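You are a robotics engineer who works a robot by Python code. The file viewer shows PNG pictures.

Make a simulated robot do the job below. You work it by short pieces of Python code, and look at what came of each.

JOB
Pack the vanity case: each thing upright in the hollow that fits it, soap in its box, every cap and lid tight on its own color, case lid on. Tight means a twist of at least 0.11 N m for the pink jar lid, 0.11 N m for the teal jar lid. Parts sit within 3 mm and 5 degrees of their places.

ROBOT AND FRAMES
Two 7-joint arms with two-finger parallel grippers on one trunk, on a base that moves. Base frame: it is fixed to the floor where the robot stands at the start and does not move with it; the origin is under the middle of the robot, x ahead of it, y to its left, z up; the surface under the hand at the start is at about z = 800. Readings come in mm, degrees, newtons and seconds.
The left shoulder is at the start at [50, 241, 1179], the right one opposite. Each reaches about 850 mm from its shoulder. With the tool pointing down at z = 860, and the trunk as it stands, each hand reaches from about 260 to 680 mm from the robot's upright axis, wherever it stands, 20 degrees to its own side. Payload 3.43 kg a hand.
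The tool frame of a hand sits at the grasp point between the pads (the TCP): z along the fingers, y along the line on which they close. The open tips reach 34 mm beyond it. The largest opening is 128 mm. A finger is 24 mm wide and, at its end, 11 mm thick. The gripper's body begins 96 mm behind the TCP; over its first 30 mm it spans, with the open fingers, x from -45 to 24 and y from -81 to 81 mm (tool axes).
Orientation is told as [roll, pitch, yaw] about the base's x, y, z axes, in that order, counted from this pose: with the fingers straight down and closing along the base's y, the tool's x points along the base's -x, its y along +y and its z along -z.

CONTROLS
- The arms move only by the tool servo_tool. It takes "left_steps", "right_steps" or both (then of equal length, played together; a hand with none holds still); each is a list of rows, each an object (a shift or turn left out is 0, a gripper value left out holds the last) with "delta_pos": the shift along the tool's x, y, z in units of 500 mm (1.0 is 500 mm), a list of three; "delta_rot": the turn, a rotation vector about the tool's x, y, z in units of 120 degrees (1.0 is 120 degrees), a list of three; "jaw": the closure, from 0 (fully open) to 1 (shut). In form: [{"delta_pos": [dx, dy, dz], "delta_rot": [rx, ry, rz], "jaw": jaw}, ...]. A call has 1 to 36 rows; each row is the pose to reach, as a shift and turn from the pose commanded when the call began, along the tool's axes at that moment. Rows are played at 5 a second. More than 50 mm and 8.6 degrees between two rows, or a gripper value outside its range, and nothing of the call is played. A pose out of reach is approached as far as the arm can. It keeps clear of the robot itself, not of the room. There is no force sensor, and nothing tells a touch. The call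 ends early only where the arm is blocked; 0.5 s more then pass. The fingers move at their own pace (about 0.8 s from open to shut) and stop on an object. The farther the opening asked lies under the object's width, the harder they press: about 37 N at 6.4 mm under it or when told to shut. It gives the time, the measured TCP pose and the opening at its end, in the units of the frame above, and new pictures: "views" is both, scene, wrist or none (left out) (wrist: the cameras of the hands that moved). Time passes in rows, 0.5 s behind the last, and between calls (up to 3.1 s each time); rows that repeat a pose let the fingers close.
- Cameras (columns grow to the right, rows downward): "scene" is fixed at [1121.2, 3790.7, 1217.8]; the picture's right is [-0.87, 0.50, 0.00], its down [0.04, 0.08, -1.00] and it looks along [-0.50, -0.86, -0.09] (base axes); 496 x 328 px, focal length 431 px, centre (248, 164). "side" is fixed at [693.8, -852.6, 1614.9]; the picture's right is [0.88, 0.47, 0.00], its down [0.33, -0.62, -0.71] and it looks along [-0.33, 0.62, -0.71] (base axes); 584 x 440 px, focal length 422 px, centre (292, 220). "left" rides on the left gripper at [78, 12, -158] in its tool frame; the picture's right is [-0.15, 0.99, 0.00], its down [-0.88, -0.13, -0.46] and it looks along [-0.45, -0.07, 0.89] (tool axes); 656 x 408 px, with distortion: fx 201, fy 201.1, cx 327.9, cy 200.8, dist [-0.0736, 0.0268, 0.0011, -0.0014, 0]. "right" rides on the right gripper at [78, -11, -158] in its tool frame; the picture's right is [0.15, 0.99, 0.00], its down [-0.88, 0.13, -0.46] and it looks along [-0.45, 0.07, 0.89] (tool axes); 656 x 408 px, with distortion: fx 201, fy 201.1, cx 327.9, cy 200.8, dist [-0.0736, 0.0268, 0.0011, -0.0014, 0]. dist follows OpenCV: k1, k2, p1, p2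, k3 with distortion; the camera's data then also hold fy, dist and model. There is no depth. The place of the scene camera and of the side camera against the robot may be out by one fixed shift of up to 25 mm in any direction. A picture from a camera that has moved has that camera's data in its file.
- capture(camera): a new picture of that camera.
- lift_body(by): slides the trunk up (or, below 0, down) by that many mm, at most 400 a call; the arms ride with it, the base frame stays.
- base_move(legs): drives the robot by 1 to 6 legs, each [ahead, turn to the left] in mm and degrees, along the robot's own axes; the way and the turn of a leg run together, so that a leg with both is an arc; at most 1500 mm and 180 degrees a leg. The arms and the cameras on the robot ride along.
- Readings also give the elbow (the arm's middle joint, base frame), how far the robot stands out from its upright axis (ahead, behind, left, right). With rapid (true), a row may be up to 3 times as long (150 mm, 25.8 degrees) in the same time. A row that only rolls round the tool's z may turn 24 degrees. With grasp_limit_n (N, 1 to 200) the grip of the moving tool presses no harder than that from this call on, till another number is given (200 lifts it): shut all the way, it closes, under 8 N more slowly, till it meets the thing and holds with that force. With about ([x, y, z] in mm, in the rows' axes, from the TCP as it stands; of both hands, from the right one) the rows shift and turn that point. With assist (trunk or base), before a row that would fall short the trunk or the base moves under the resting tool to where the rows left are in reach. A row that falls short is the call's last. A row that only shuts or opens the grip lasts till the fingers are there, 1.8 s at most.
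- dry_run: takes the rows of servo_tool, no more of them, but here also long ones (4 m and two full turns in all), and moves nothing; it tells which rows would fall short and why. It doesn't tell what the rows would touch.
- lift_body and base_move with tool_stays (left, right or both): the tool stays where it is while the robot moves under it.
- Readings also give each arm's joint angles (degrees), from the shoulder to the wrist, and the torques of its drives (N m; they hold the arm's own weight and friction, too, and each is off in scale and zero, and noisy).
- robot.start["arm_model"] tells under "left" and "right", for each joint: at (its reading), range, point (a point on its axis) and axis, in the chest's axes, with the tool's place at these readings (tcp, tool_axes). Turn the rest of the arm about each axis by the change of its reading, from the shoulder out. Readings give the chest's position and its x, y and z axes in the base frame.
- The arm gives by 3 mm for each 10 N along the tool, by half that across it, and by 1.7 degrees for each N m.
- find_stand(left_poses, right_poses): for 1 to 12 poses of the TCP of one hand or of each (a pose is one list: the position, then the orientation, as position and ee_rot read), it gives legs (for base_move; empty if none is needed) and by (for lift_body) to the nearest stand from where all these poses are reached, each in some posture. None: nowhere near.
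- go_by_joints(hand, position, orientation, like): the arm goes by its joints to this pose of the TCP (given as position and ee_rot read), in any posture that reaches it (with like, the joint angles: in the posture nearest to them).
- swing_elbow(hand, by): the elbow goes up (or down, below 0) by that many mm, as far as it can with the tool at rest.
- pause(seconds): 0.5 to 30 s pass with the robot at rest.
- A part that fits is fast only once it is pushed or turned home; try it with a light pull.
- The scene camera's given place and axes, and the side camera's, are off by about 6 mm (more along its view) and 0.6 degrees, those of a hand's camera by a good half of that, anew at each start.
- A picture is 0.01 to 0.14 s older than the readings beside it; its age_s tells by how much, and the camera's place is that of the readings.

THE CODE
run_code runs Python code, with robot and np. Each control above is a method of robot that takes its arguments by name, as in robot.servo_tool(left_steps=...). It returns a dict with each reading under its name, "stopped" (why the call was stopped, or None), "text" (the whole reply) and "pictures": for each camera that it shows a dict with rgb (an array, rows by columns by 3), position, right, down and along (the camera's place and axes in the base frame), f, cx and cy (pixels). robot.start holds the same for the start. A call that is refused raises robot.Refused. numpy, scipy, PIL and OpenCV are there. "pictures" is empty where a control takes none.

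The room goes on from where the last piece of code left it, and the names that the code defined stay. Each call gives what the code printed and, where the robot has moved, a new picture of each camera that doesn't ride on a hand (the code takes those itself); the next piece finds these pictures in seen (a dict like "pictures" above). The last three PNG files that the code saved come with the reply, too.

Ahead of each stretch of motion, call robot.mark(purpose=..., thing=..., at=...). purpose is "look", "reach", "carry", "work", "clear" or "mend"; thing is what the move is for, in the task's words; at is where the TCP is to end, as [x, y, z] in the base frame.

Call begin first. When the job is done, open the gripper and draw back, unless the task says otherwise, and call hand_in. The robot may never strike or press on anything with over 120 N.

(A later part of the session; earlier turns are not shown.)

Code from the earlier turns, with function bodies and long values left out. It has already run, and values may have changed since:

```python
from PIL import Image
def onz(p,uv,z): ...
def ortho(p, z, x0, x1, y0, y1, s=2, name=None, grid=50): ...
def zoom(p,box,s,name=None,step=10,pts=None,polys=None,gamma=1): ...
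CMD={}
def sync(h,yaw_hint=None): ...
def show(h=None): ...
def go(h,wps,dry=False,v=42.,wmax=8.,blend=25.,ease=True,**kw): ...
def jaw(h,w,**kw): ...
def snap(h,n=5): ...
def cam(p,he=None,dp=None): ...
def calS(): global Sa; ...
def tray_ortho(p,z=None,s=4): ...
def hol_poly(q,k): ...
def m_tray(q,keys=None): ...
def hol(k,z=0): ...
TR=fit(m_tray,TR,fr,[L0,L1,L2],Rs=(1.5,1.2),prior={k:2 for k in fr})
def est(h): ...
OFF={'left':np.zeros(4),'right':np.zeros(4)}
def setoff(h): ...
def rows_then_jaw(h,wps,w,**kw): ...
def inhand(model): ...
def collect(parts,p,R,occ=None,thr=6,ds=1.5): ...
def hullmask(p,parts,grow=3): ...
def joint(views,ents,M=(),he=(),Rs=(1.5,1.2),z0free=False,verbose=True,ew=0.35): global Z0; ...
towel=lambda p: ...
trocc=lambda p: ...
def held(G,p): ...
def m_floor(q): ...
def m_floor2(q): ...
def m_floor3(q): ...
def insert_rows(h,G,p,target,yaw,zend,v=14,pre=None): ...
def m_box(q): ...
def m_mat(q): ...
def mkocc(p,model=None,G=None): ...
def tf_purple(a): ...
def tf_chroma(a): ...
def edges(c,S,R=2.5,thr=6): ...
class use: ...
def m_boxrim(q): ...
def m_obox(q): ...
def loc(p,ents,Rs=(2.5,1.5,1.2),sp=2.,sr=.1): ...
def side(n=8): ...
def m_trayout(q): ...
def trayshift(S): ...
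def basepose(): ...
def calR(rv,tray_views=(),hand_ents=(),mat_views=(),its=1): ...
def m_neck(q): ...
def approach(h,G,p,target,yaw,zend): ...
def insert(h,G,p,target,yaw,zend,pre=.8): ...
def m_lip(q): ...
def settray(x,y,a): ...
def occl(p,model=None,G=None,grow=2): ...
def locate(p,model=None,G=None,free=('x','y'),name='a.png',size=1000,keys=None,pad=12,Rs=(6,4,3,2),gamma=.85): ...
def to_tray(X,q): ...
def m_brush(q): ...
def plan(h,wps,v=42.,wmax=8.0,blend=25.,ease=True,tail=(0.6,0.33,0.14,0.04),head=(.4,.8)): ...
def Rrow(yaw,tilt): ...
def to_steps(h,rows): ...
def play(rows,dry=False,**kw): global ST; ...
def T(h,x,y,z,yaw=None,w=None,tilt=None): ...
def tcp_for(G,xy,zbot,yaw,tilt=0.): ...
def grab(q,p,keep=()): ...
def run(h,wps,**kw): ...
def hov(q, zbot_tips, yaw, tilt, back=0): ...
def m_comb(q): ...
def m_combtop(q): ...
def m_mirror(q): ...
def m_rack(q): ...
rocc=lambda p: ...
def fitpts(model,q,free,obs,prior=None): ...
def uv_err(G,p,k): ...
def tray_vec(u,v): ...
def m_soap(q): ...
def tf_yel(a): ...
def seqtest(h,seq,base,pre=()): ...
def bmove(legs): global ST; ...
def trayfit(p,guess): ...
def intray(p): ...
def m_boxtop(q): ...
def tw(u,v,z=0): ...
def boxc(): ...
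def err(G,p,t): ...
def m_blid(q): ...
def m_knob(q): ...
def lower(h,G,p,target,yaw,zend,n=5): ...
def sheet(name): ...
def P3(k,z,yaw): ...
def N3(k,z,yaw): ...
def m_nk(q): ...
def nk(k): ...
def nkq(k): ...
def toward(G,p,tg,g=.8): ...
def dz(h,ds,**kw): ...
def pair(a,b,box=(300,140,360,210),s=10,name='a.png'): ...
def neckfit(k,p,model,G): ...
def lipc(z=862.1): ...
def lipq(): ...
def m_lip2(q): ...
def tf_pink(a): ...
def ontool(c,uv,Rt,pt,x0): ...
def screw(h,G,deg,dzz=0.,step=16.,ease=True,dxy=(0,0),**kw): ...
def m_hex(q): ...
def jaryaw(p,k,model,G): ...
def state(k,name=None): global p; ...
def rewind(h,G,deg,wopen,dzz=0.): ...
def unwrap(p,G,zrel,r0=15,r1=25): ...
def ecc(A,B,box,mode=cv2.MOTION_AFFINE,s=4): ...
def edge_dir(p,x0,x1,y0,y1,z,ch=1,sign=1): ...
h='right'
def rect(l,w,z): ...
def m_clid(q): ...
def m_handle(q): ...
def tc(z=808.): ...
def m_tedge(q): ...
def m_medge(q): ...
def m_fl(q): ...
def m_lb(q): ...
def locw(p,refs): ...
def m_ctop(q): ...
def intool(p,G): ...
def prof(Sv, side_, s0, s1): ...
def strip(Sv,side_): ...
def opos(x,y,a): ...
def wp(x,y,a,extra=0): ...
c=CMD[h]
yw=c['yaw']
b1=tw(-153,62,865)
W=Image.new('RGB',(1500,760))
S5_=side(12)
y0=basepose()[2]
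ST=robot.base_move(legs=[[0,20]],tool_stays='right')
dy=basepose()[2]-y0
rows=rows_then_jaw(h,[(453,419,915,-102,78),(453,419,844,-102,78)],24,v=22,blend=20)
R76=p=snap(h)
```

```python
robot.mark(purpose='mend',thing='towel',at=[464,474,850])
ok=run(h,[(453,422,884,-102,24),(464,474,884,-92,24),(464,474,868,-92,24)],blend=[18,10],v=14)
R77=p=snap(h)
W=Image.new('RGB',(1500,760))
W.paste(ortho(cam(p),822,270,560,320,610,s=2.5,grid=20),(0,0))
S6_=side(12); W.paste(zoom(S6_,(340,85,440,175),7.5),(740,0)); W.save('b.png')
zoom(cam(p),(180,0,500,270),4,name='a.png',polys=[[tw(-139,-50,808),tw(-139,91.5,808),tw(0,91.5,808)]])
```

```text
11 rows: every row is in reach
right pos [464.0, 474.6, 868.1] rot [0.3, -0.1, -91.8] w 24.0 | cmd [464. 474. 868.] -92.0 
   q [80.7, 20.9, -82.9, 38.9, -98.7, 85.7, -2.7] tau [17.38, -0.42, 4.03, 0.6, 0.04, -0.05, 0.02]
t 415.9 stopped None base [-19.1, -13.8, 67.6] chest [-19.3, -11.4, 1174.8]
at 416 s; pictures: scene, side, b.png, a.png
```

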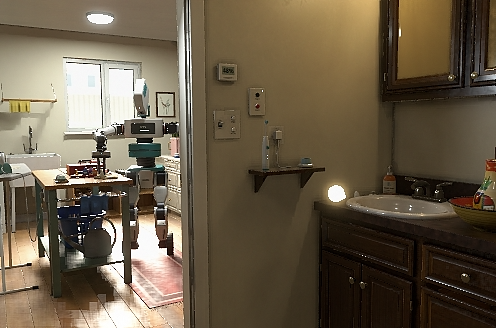

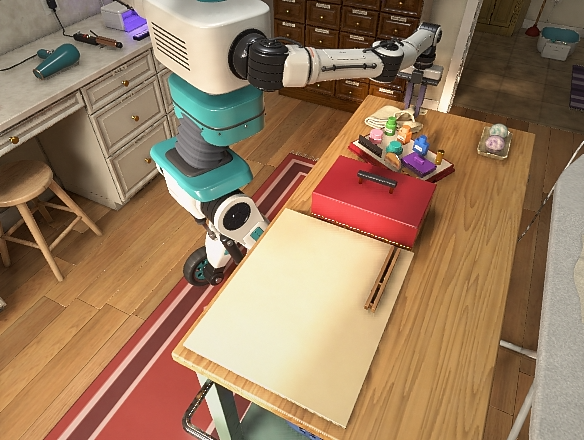

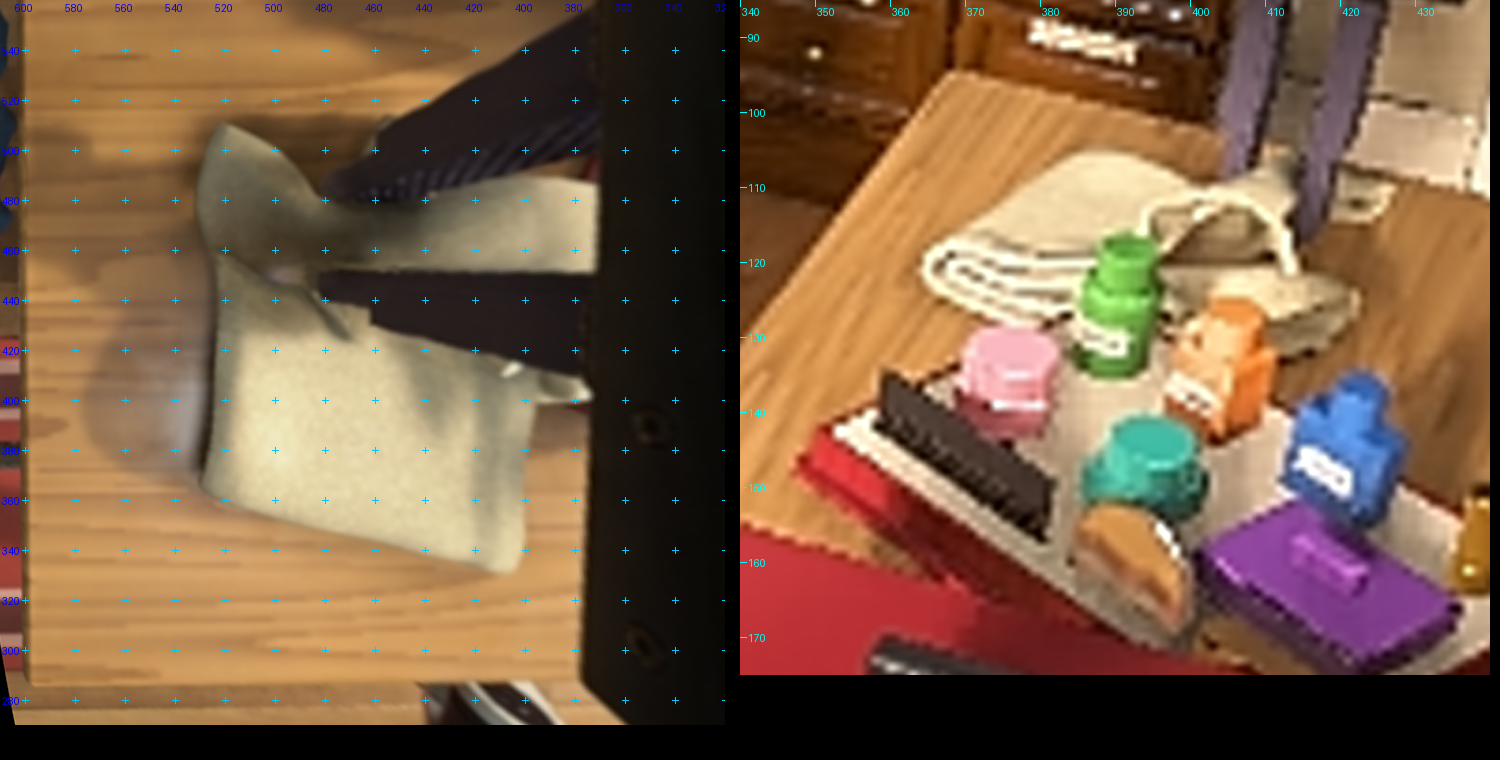

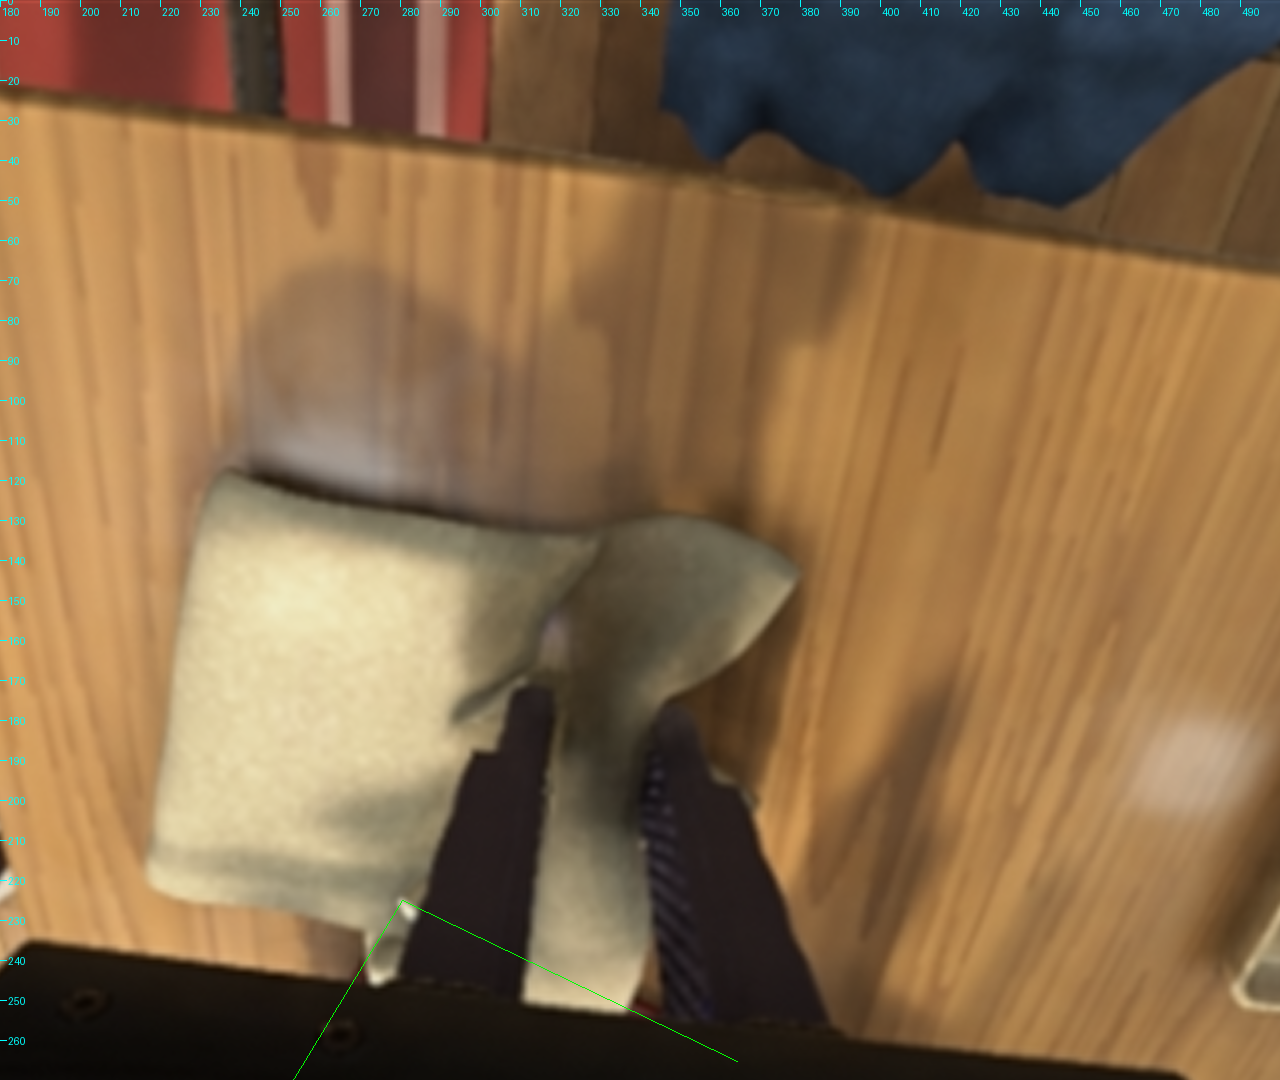

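```python
rim=[tw(-134.5,-86,826.8),tw(-134.5,87,826.8),tw(134.5,87,826.8)]
W=Image.new('RGB',(1500,1120))
W.paste(zoom(S6_,(360,98,435,150),20,polys=[rim]),(0,0)); W.save('a.png')
print(onz(S6_,[422,124],805).round(0),onz(S6_,[415,131],803).round(0))
print(seqtest(h,[(464,500,868,-92),(464,510,868,-92)],tuple(basepose())))
```

```text
[509. 479. 805.] [499. 428. 803.]
('right hand would fall short: row 1 (row 1: the arm is stretched; short by 11.0 mm and 0.0 degrees; no clear posture reaches the last pose from here; it does with the base', array([464., 510., 868.]))
at 416 s; pictures: scene, side, a.png
```

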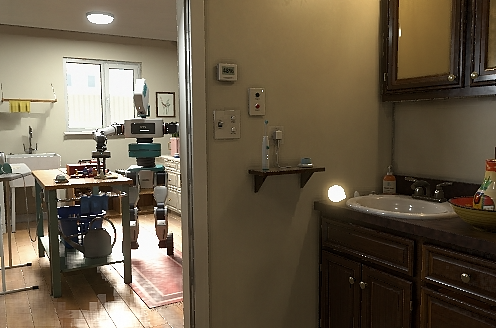

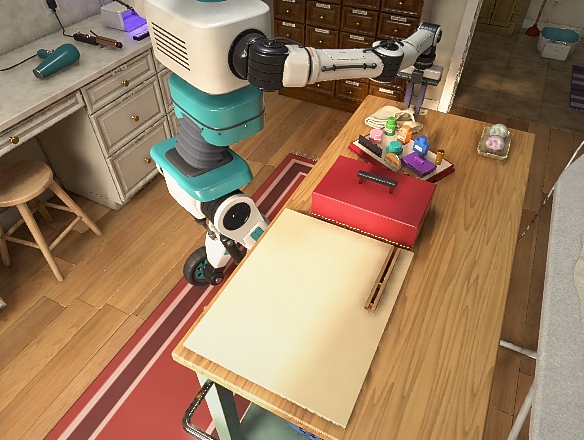

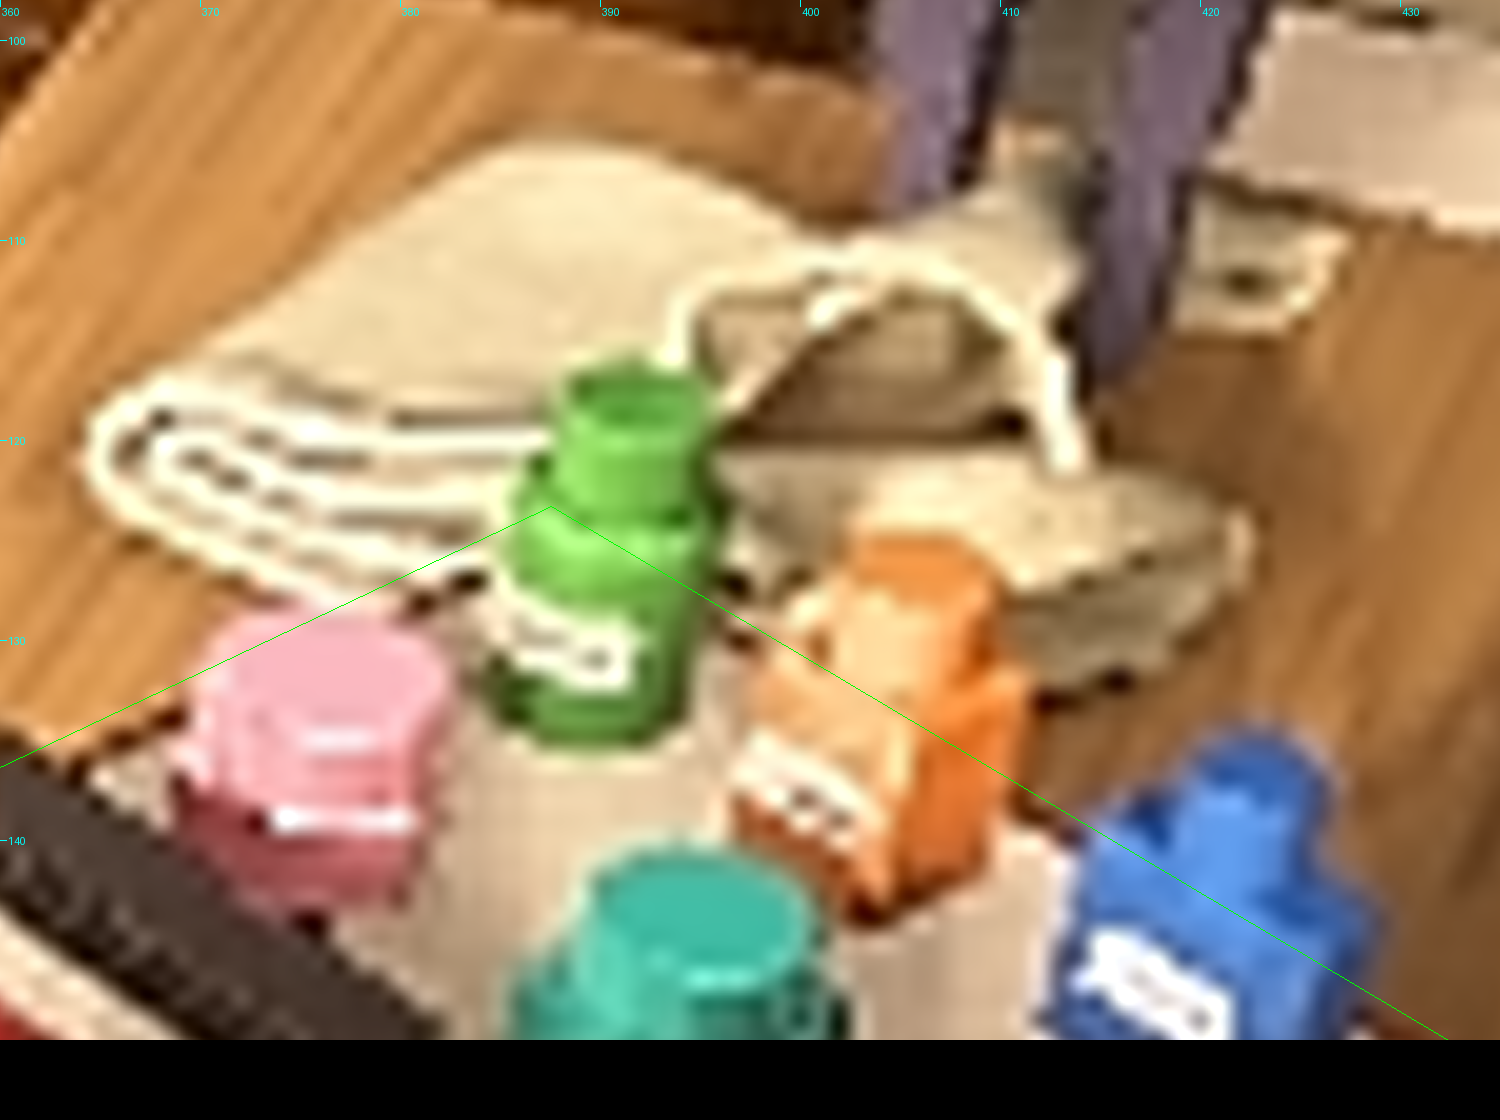

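```python
robot.mark(purpose='mend',thing='towel',at=[454,496,856])
wps=[(454,496,868,-88,24),(454,496,856,-88,24)]
r=go(h,wps,dry=True,v=12,blend=8)
if 'every row' in r['text']:
    play({h:rows_then_jaw(h,wps,76,v=12,blend=8)}); show(h)
    ok=run(h,[(454,494,915,-88,76),(440,400,965,-113,60)],blend=20,v=34)
R78=p=snap(h); locate(p,None,None,name=None,Rs=(8,6,4,3,2))
W=Image.new('RGB',(1500,760))
W.paste(ortho(cam(p),822,270,560,320,610,s=2.5,grid=20),(0,0))
S7_=side(12); W.paste(zoom(S7_,(340,85,440,175),7.5),(740,0)); W.save('b.png')
zoom(cam(p),(180,0,500,270),4,name='a.png',polys=[[tw(-139,-50,808),tw(-139,91.5,808),tw(0,91.5,808)]])
```

```text
7 rows: every row is in reach
right pos [453.4, 496.5, 857.0] rot [0.1, -0.2, -87.7] w 76.0 | cmd [454. 496. 856.] -88.0 
   q [80.9, 10.5, -82.9, 21.1, -98.3, 83.8, -14.0] tau [18.19, -1.0, 2.42, 0.45, 0.1, 0.09, 0.05]
t 418.0 stopped None base [-19.1, -13.8, 67.6] chest [-19.4, -11.4, 1174.8]
9 rows: every row is in reach
right pos [439.8, 399.7, 965.4] rot [0.0, 0.0, -113.0] w 61.4 | cmd [440. 400. 965.] -113.0 
   q [86.5, 39.7, -79.4, 75.5, -94.7, 97.5, 36.0] tau [15.36, -0.13, 6.24, 0.72, -0.06, -0.05, 0.06]
t 420.2 stopped None base [-19.1, -13.8, 67.6] chest [-19.4, -11.4, 1174.8]
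tray 495.7 256.52 -25.63
loc dp [-0.    0.14  0.37 -0.   -0.01  0.  ] sd [0.34 0.33 0.62] n 121 mad 0.08
est [438.87 399.22 965.68] [ 6.0000e-02 -7.0000e-02 -1.1294e+02] off [-1.13 -0.78  0.68  0.06]
at 420 s; pictures: scene, side, b.png, a.png
```

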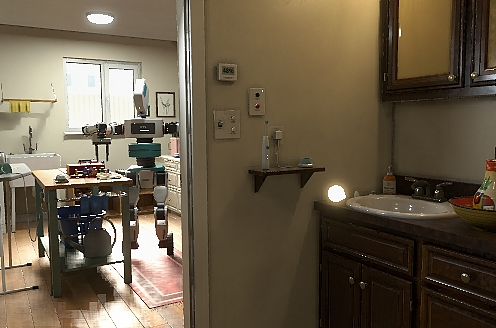

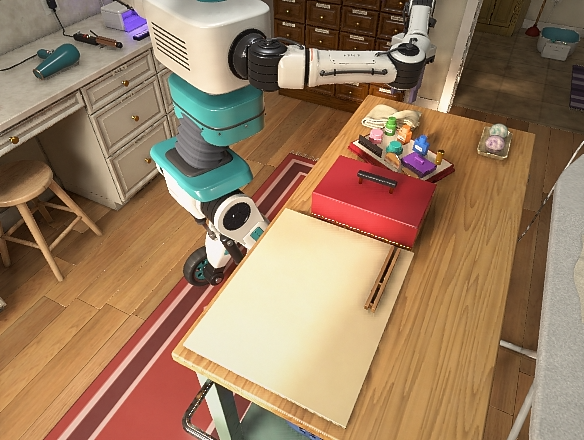

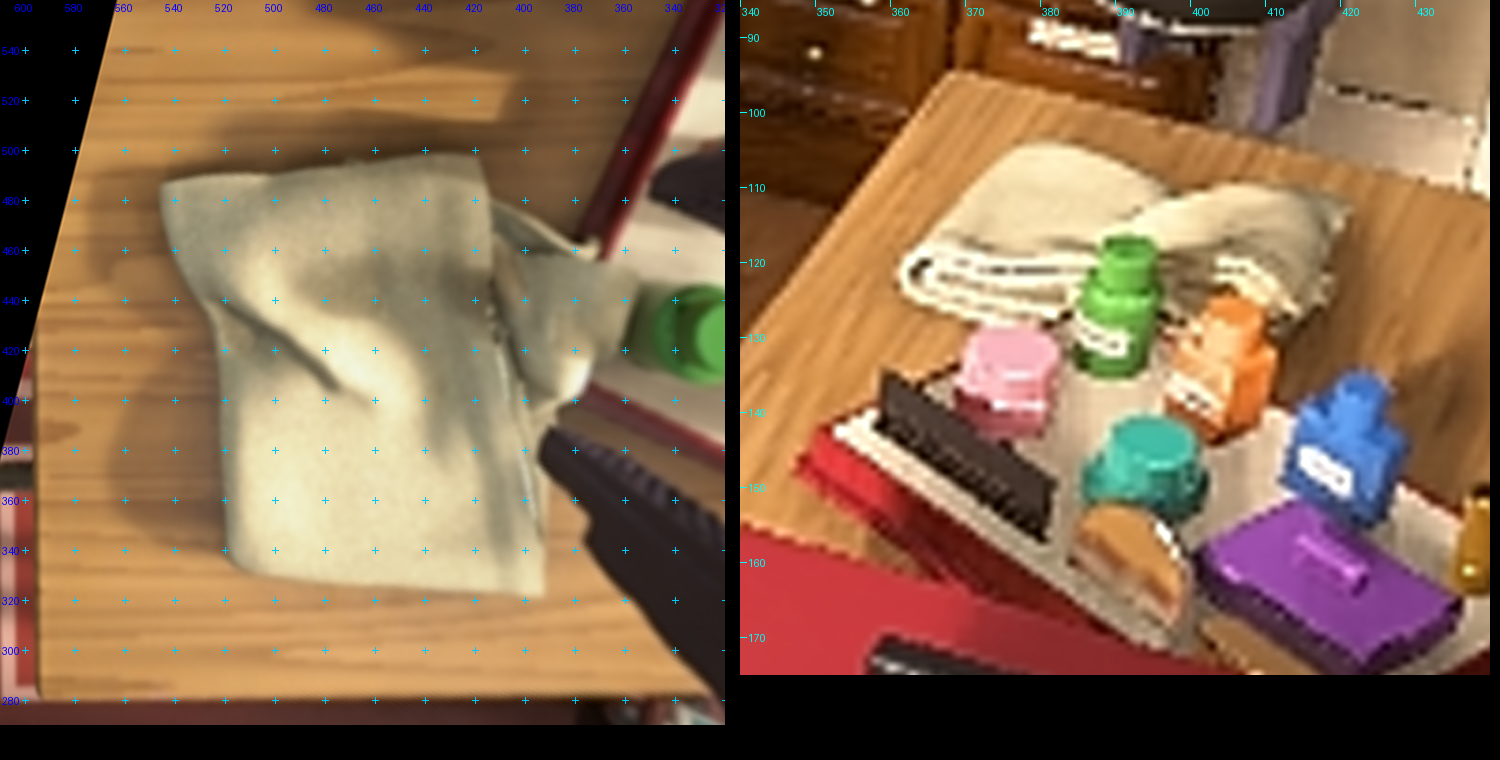

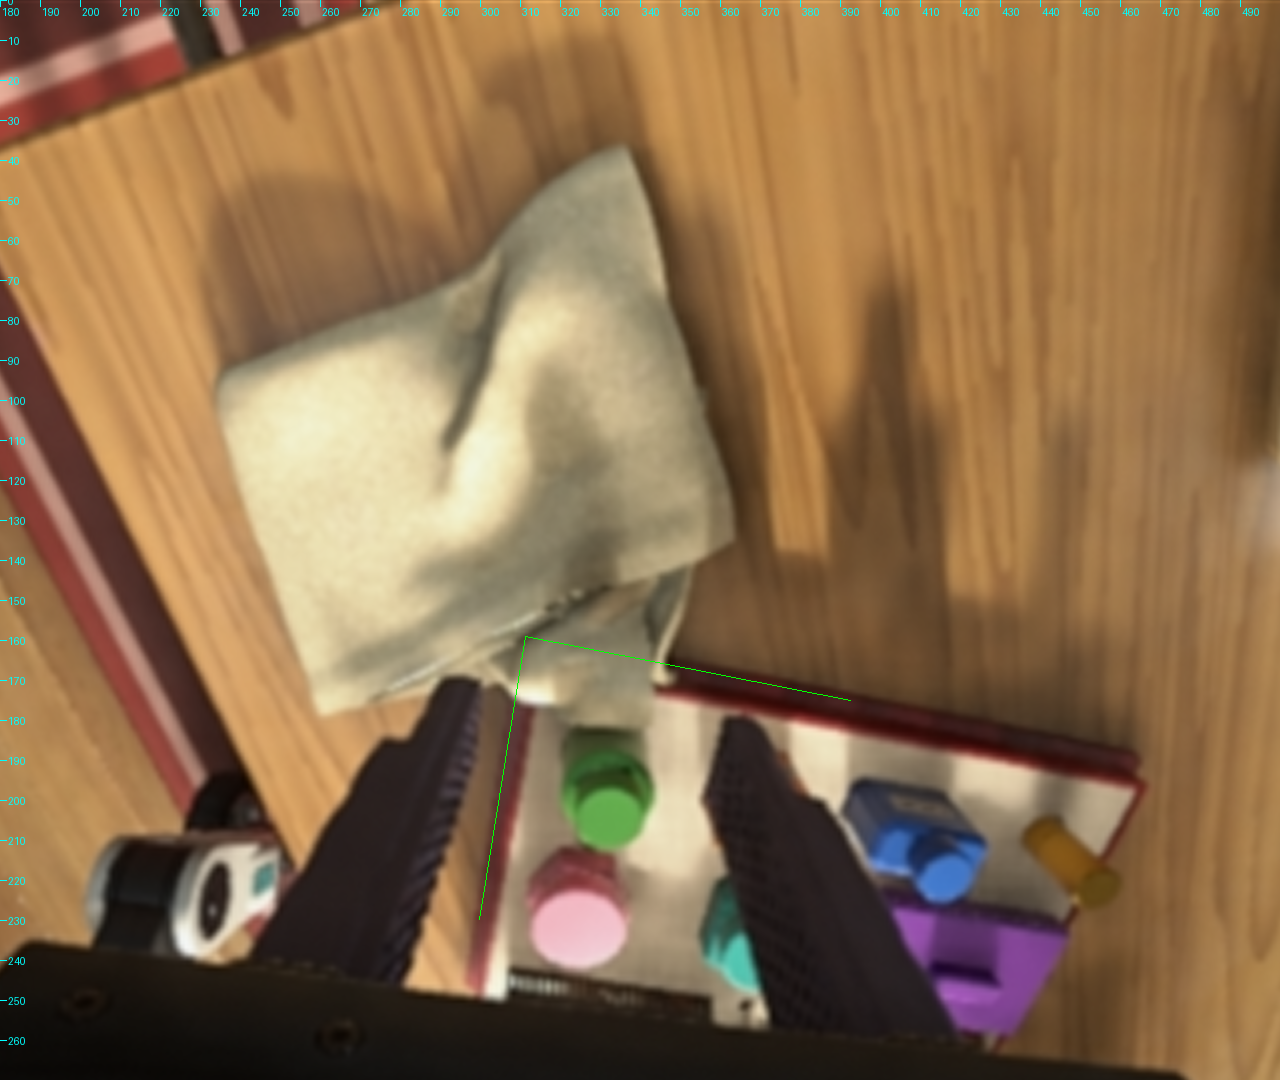

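```python
g0=tw(-99,107,890); ya=TR['a']-90; print(g0,ya)
robot.mark(purpose='mend',thing='towel',at=[g0[0],g0[1],840])
ok=run(h,[(g0[0]+1,g0[1]+.5,893,ya,56)],v=26)
R79=p=snap(h); locate(p,None,None,name=None)
def fp(u,v,z): return [tw(u-5.5,v-12,z),tw(u+5.5,v-12,z),tw(u+5.5,v+12,z),tw(u-5.5,v+12,z),tw(u-5.5,v-12,z)]
zoom(cam(p),(260,100,400,230),9,name='a.png',gamma=.8,polys=[[tw(-139,20,808),tw(-139,91.5,808),tw(-30,91.5,808)],fp(-99-33.5,107,812),fp(-99+33.5,107,806)])
```

```text
[452.73355677 395.8184037  890.        ] -115.63184007046902
7 rows: every row is in reach
right pos [455.6, 396.5, 892.4] rot [0.3, 0.2, -115.5] w 58.4 | cmd [453.7 396.3 893. ] -115.6 
   q [79.6, 40.6, -81.4, 73.9, -98.3, 89.5, 35.9] tau [14.96, 0.58, 6.28, 0.7, -0.04, -0.01, 0.07]
t 422.2 stopped None base [-19.1, -13.8, 67.6] chest [-19.3, -11.4, 1174.8]
tray 496.79 256.3 -25.6
loc dp [-0.02  0.22  0.41 -0.   -0.01  0.  ] sd [0.31 0.3  0.48] n 100 mad 0.07
est [454.7  397.48 892.91] [   0.23    0.17 -115.51] off [ 0.96  1.16 -0.09  0.12]
at 422 s; pictures: scene, side, a.png
```

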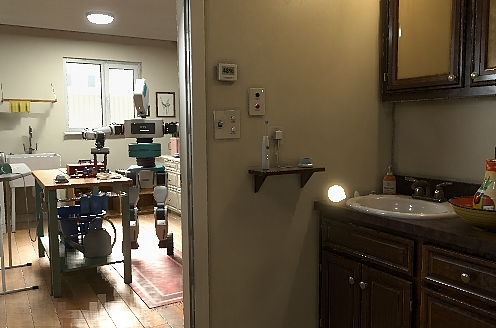

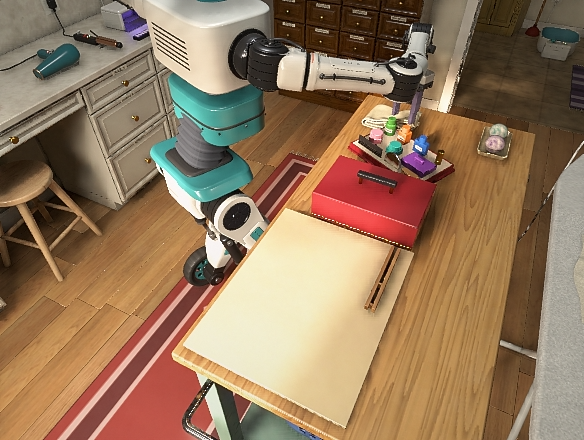

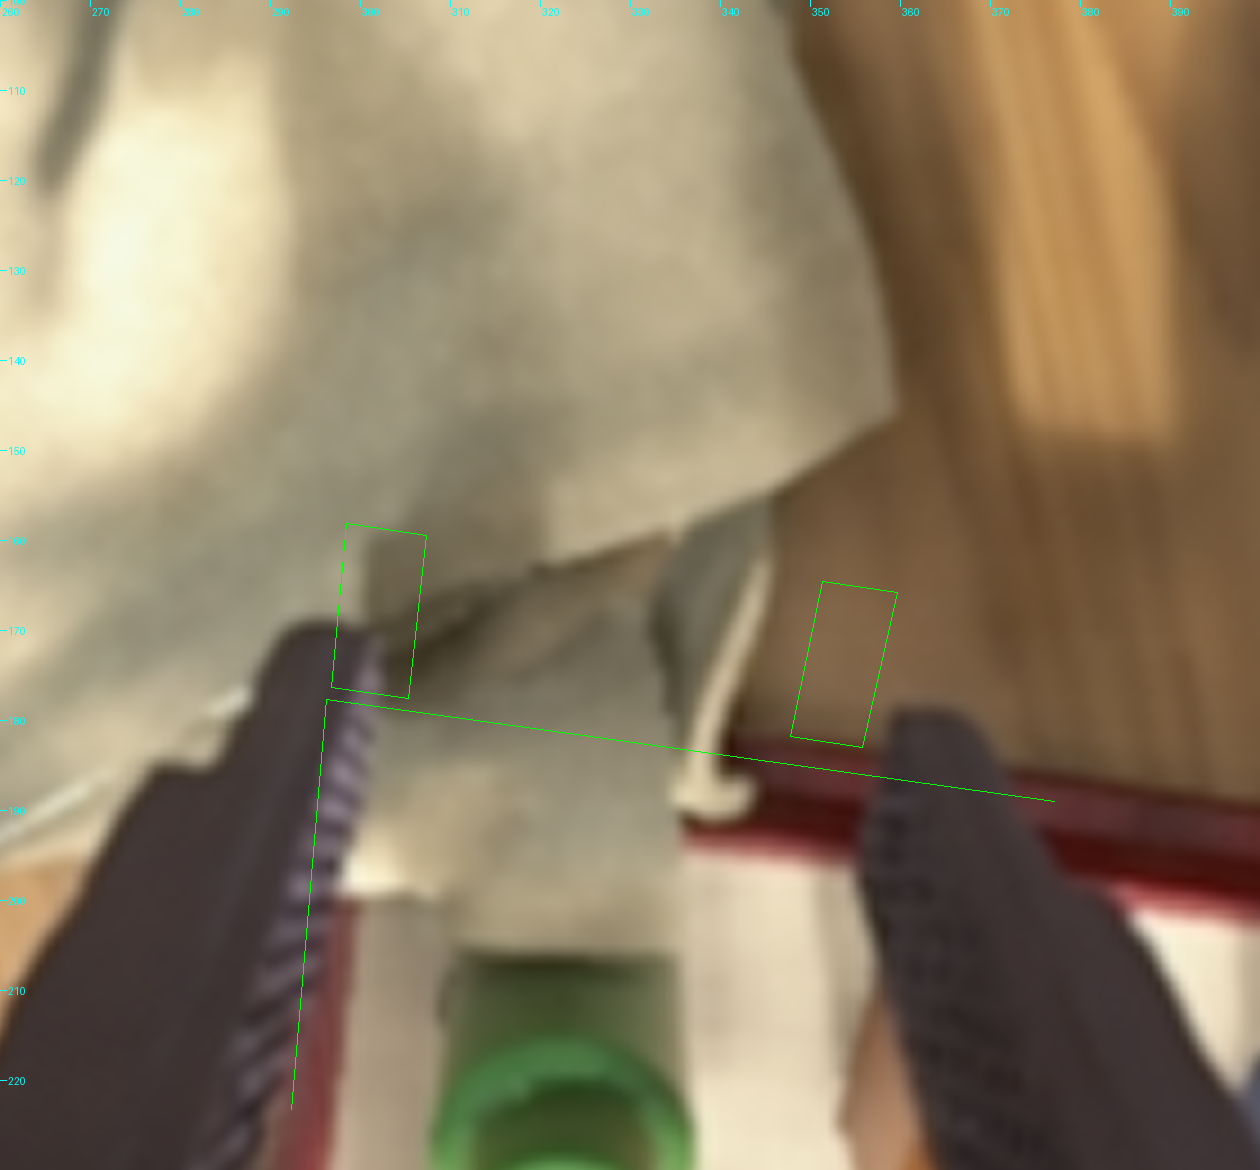

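```python
import inspect
print(CMD[h], OFF[h], TR)
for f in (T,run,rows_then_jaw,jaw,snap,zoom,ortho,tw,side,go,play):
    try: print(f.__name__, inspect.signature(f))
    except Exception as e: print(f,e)
p=snap(h)
from PIL import Image
Image.fromarray(p['rgb']).resize((1312,816),Image.LANCZOS).save('now.png')
print(tw(-99,107,840))
```

```text
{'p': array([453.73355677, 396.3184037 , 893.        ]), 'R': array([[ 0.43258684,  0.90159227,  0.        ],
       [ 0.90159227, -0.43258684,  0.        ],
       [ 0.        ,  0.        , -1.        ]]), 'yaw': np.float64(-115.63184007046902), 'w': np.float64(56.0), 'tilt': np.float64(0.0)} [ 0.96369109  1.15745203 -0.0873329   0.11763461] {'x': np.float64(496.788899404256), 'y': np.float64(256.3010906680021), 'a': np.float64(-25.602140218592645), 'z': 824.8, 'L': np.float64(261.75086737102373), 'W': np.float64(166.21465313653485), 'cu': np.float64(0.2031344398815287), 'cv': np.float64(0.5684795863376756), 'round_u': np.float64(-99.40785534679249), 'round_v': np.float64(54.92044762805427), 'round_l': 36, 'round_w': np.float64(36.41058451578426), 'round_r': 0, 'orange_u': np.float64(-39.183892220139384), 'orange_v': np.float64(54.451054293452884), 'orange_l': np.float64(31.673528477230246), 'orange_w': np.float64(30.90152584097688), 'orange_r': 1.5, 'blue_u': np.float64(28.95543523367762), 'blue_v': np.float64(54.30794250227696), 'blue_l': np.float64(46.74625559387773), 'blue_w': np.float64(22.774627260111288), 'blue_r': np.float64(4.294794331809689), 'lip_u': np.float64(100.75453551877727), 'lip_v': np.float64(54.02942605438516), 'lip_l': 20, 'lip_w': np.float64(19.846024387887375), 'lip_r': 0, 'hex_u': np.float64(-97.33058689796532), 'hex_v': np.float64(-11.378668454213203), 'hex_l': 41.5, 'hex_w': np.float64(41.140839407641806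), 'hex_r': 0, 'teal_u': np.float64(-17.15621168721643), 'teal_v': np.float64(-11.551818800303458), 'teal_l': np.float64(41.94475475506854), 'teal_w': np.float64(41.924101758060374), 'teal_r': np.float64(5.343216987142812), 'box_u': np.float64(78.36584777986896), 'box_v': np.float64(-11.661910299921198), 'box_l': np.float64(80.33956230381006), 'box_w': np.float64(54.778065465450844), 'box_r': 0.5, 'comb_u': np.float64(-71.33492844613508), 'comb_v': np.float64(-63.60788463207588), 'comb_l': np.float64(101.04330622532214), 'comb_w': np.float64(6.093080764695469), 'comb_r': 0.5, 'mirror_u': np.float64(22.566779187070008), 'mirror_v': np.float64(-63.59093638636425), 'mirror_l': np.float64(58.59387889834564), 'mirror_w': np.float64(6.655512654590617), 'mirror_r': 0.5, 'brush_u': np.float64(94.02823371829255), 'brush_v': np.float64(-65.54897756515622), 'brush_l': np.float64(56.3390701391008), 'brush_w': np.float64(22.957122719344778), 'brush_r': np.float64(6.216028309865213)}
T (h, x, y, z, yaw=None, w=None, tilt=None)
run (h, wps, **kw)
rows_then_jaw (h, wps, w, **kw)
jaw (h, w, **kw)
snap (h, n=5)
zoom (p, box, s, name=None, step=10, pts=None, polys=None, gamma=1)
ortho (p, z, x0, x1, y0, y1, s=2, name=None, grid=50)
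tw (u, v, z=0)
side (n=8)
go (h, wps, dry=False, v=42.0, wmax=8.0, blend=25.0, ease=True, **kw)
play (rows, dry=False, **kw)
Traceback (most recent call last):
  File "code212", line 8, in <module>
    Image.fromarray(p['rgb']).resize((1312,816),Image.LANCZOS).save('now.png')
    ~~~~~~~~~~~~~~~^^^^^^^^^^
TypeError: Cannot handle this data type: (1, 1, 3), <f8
at 422 s; pictures: none, as the robot has not moved
```

```python
print(p.keys(), p['rgb'].max())
Image.fromarray(np.clip(p['rgb'],0,255).astype(np.uint8)).resize((1312,816),Image.LANCZOS).save('now.png')
print(tw(-99,107,840))
o=ortho(cam(p),806,340,560,290,500,s=4,name='o.png',grid=20)
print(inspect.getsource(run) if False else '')
```

```text
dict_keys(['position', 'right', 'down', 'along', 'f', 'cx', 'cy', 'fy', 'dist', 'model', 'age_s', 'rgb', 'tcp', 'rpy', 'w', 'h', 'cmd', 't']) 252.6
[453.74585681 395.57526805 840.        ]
at 422 s; pictures: now.png, o.png
```

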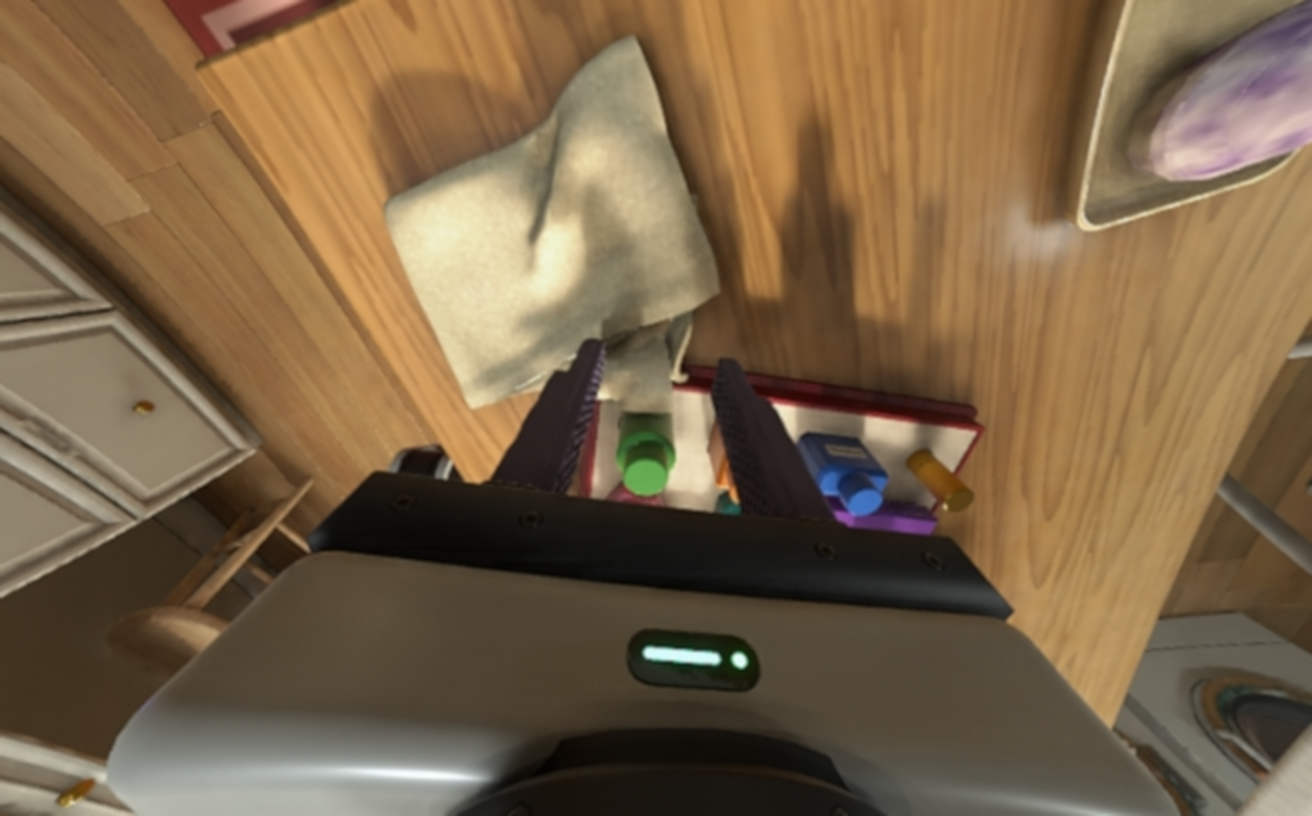

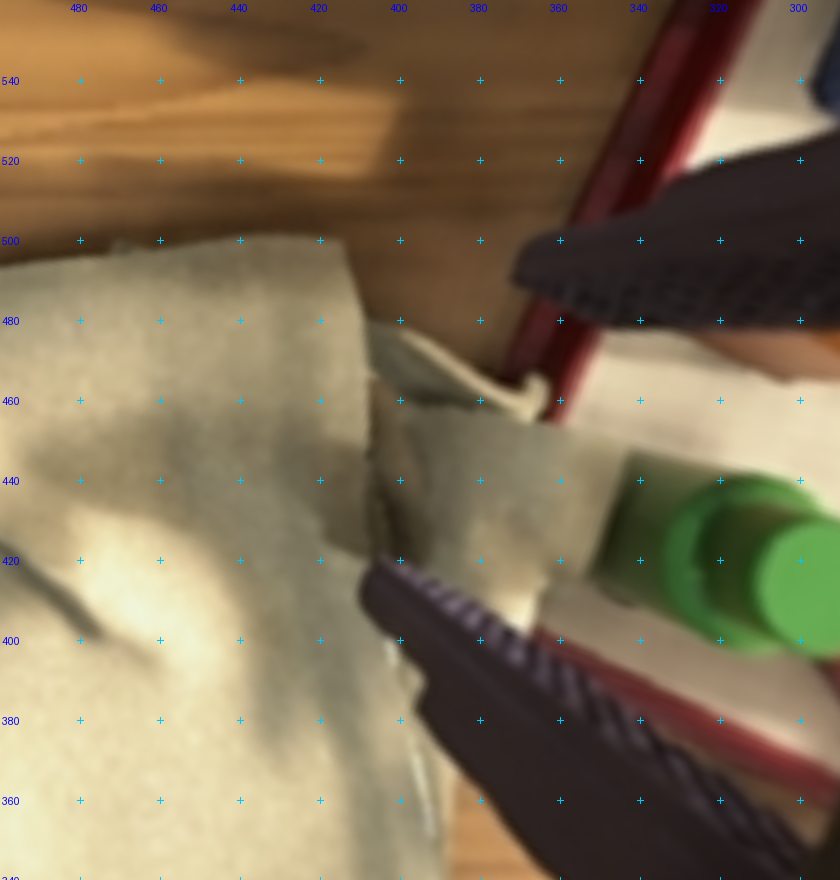

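```python
zoom(cam(p),(260,140,400,260),8,name='z.png')
S=side()
print(S.keys())
c=S
# where is the corner in side view
def projp(c,P):
    d=np.array(P,float)-np.array(c['position']); z=d@np.array(c['along'])
    return c['cx']+c['f']*(d@np.array(c['right']))/z, c['cy']+c['f']*(d@np.array(c['down']))/z
print(projp(S,tw(-110,90,826)))
x,y=projp(S,tw(-110,90,826))
im=Image.fromarray(np.clip(S['rgb'],0,255).astype(np.uint8)).crop((int(x)-60,int(y)-50,int(x)+60,int(y)+50)).resize((1080,900),Image.BICUBIC); im.save('s.png')
print([ (k,hol(k)) for k in ('round','orange')])
```

```text
dict_keys(['position', 'right', 'down', 'along', 'f', 'cx', 'cy', 'age_s', 'rgb'])
(np.float64(394.41101403808227), np.float64(126.646163463322))
[('round', array([430.87345941, 348.78531658, 824.8       ])), ('orange', array([484.98158218, 322.33806503, 824.8       ]))]
at 422 s; pictures: z.png, s.png
```

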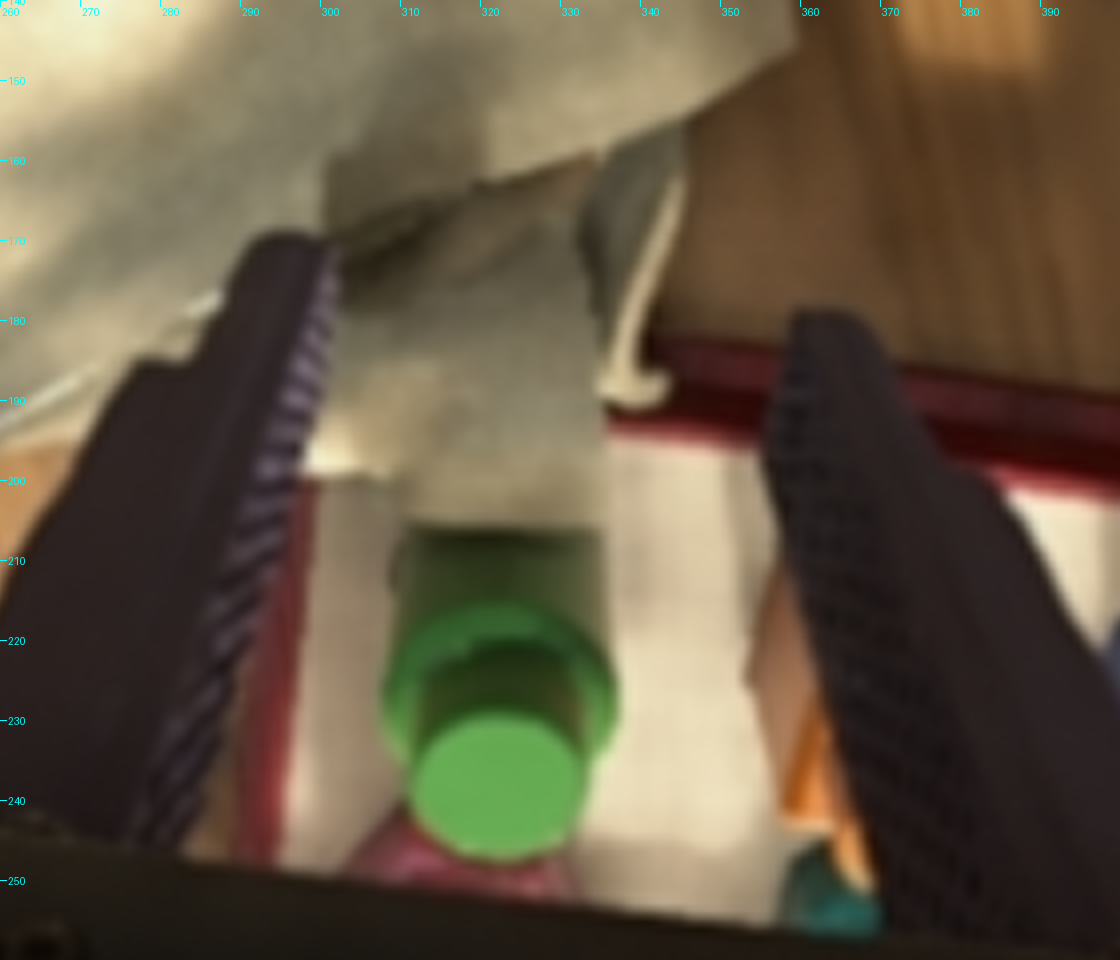

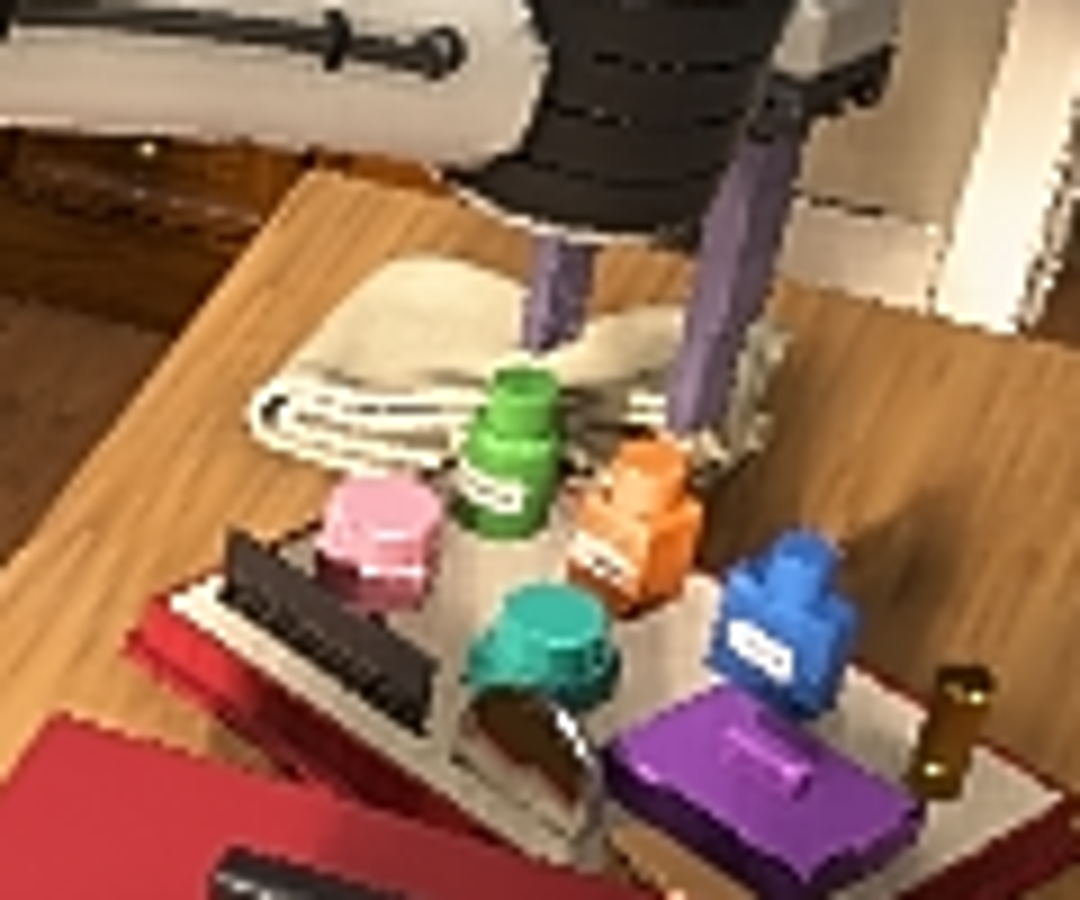

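```python
q=tw(-99,108,841)
robot.mark(purpose='mend',thing='towel corner lying on the case rim',at=[float(q[0]),float(q[1]),841.0])
r=run(h,[T(h,q[0],q[1],841,-115.63,56)])
p=snap(h); print(p['tcp'],p['rpy'],p['w'],p['cmd'])
zoom(cam(p),(260,120,400,240),8,name='z.png')
```

```text
6 rows: every row is in reach
right pos [452.7, 398.7, 845.5] rot [-0.5, -0.1, -115.7] w 56.3 | cmd [453.2 395.3 841.1] -115.7 
   q [75.2, 39.2, -82.4, 71.1, -99.9, 84.4, 34.9] tau [11.21, 0.69, 4.12, 0.36, -0.37, -0.28, 0.04]
t 424.1 stopped None base [-19.2, -13.8, 67.6] chest [-19.0, -12.8, 1175.0]
[452.7 398.7 845.5] [-5.000e-01 -1.000e-01 -1.157e+02] 56.3 {'p': array([453.21428516, 395.3196324 , 841.0873329 ]), 'R': array([[ 0.43440807,  0.90071617,  0.        ],
       [ 0.90071617, -0.43440807,  0.        ],
       [ 0.        ,  0.        , -1.        ]]), 'yaw': np.float64(-115.74763461385953), 'w': np.float64(56.0), 'tilt': np.float64(0.0)}
at 424 s; pictures: scene, side, z.png
```

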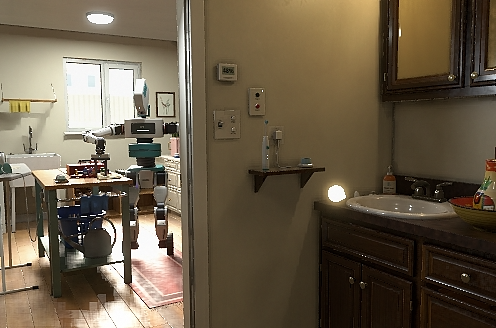

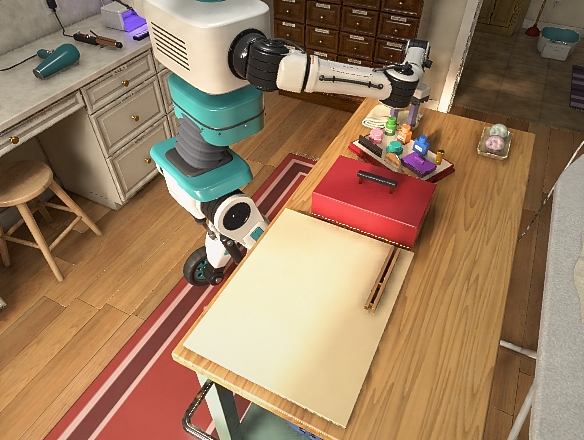

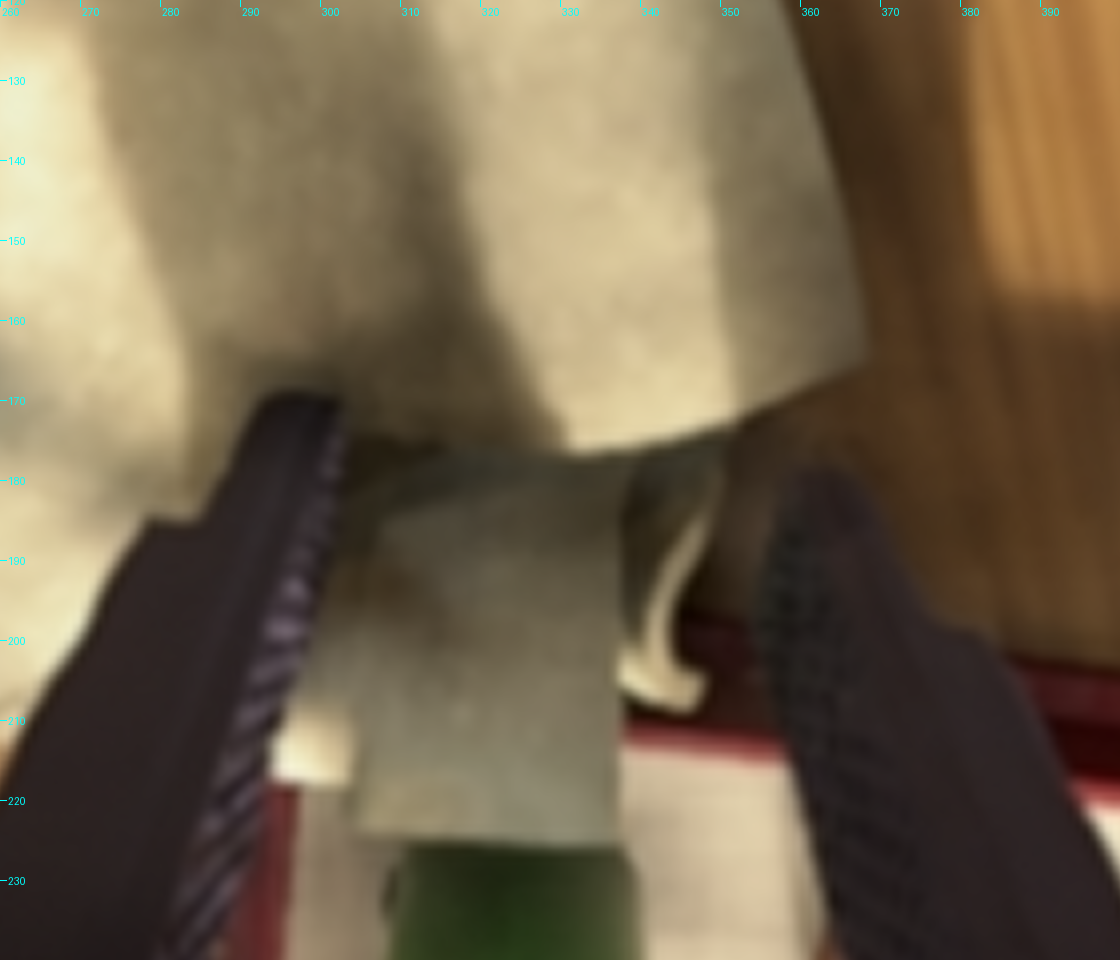

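```python
r=jaw(h,8,grasp_limit_n=15)
p=snap(h); print(p['tcp'],p['rpy'],p['w'])
zoom(cam(p),(260,120,400,240),8,name='z.png')
```

```text
[447.9 402.1 846.2] [  -0.9    0.5 -115.4] 11.7
at 428 s; pictures: scene, side, z.png
```

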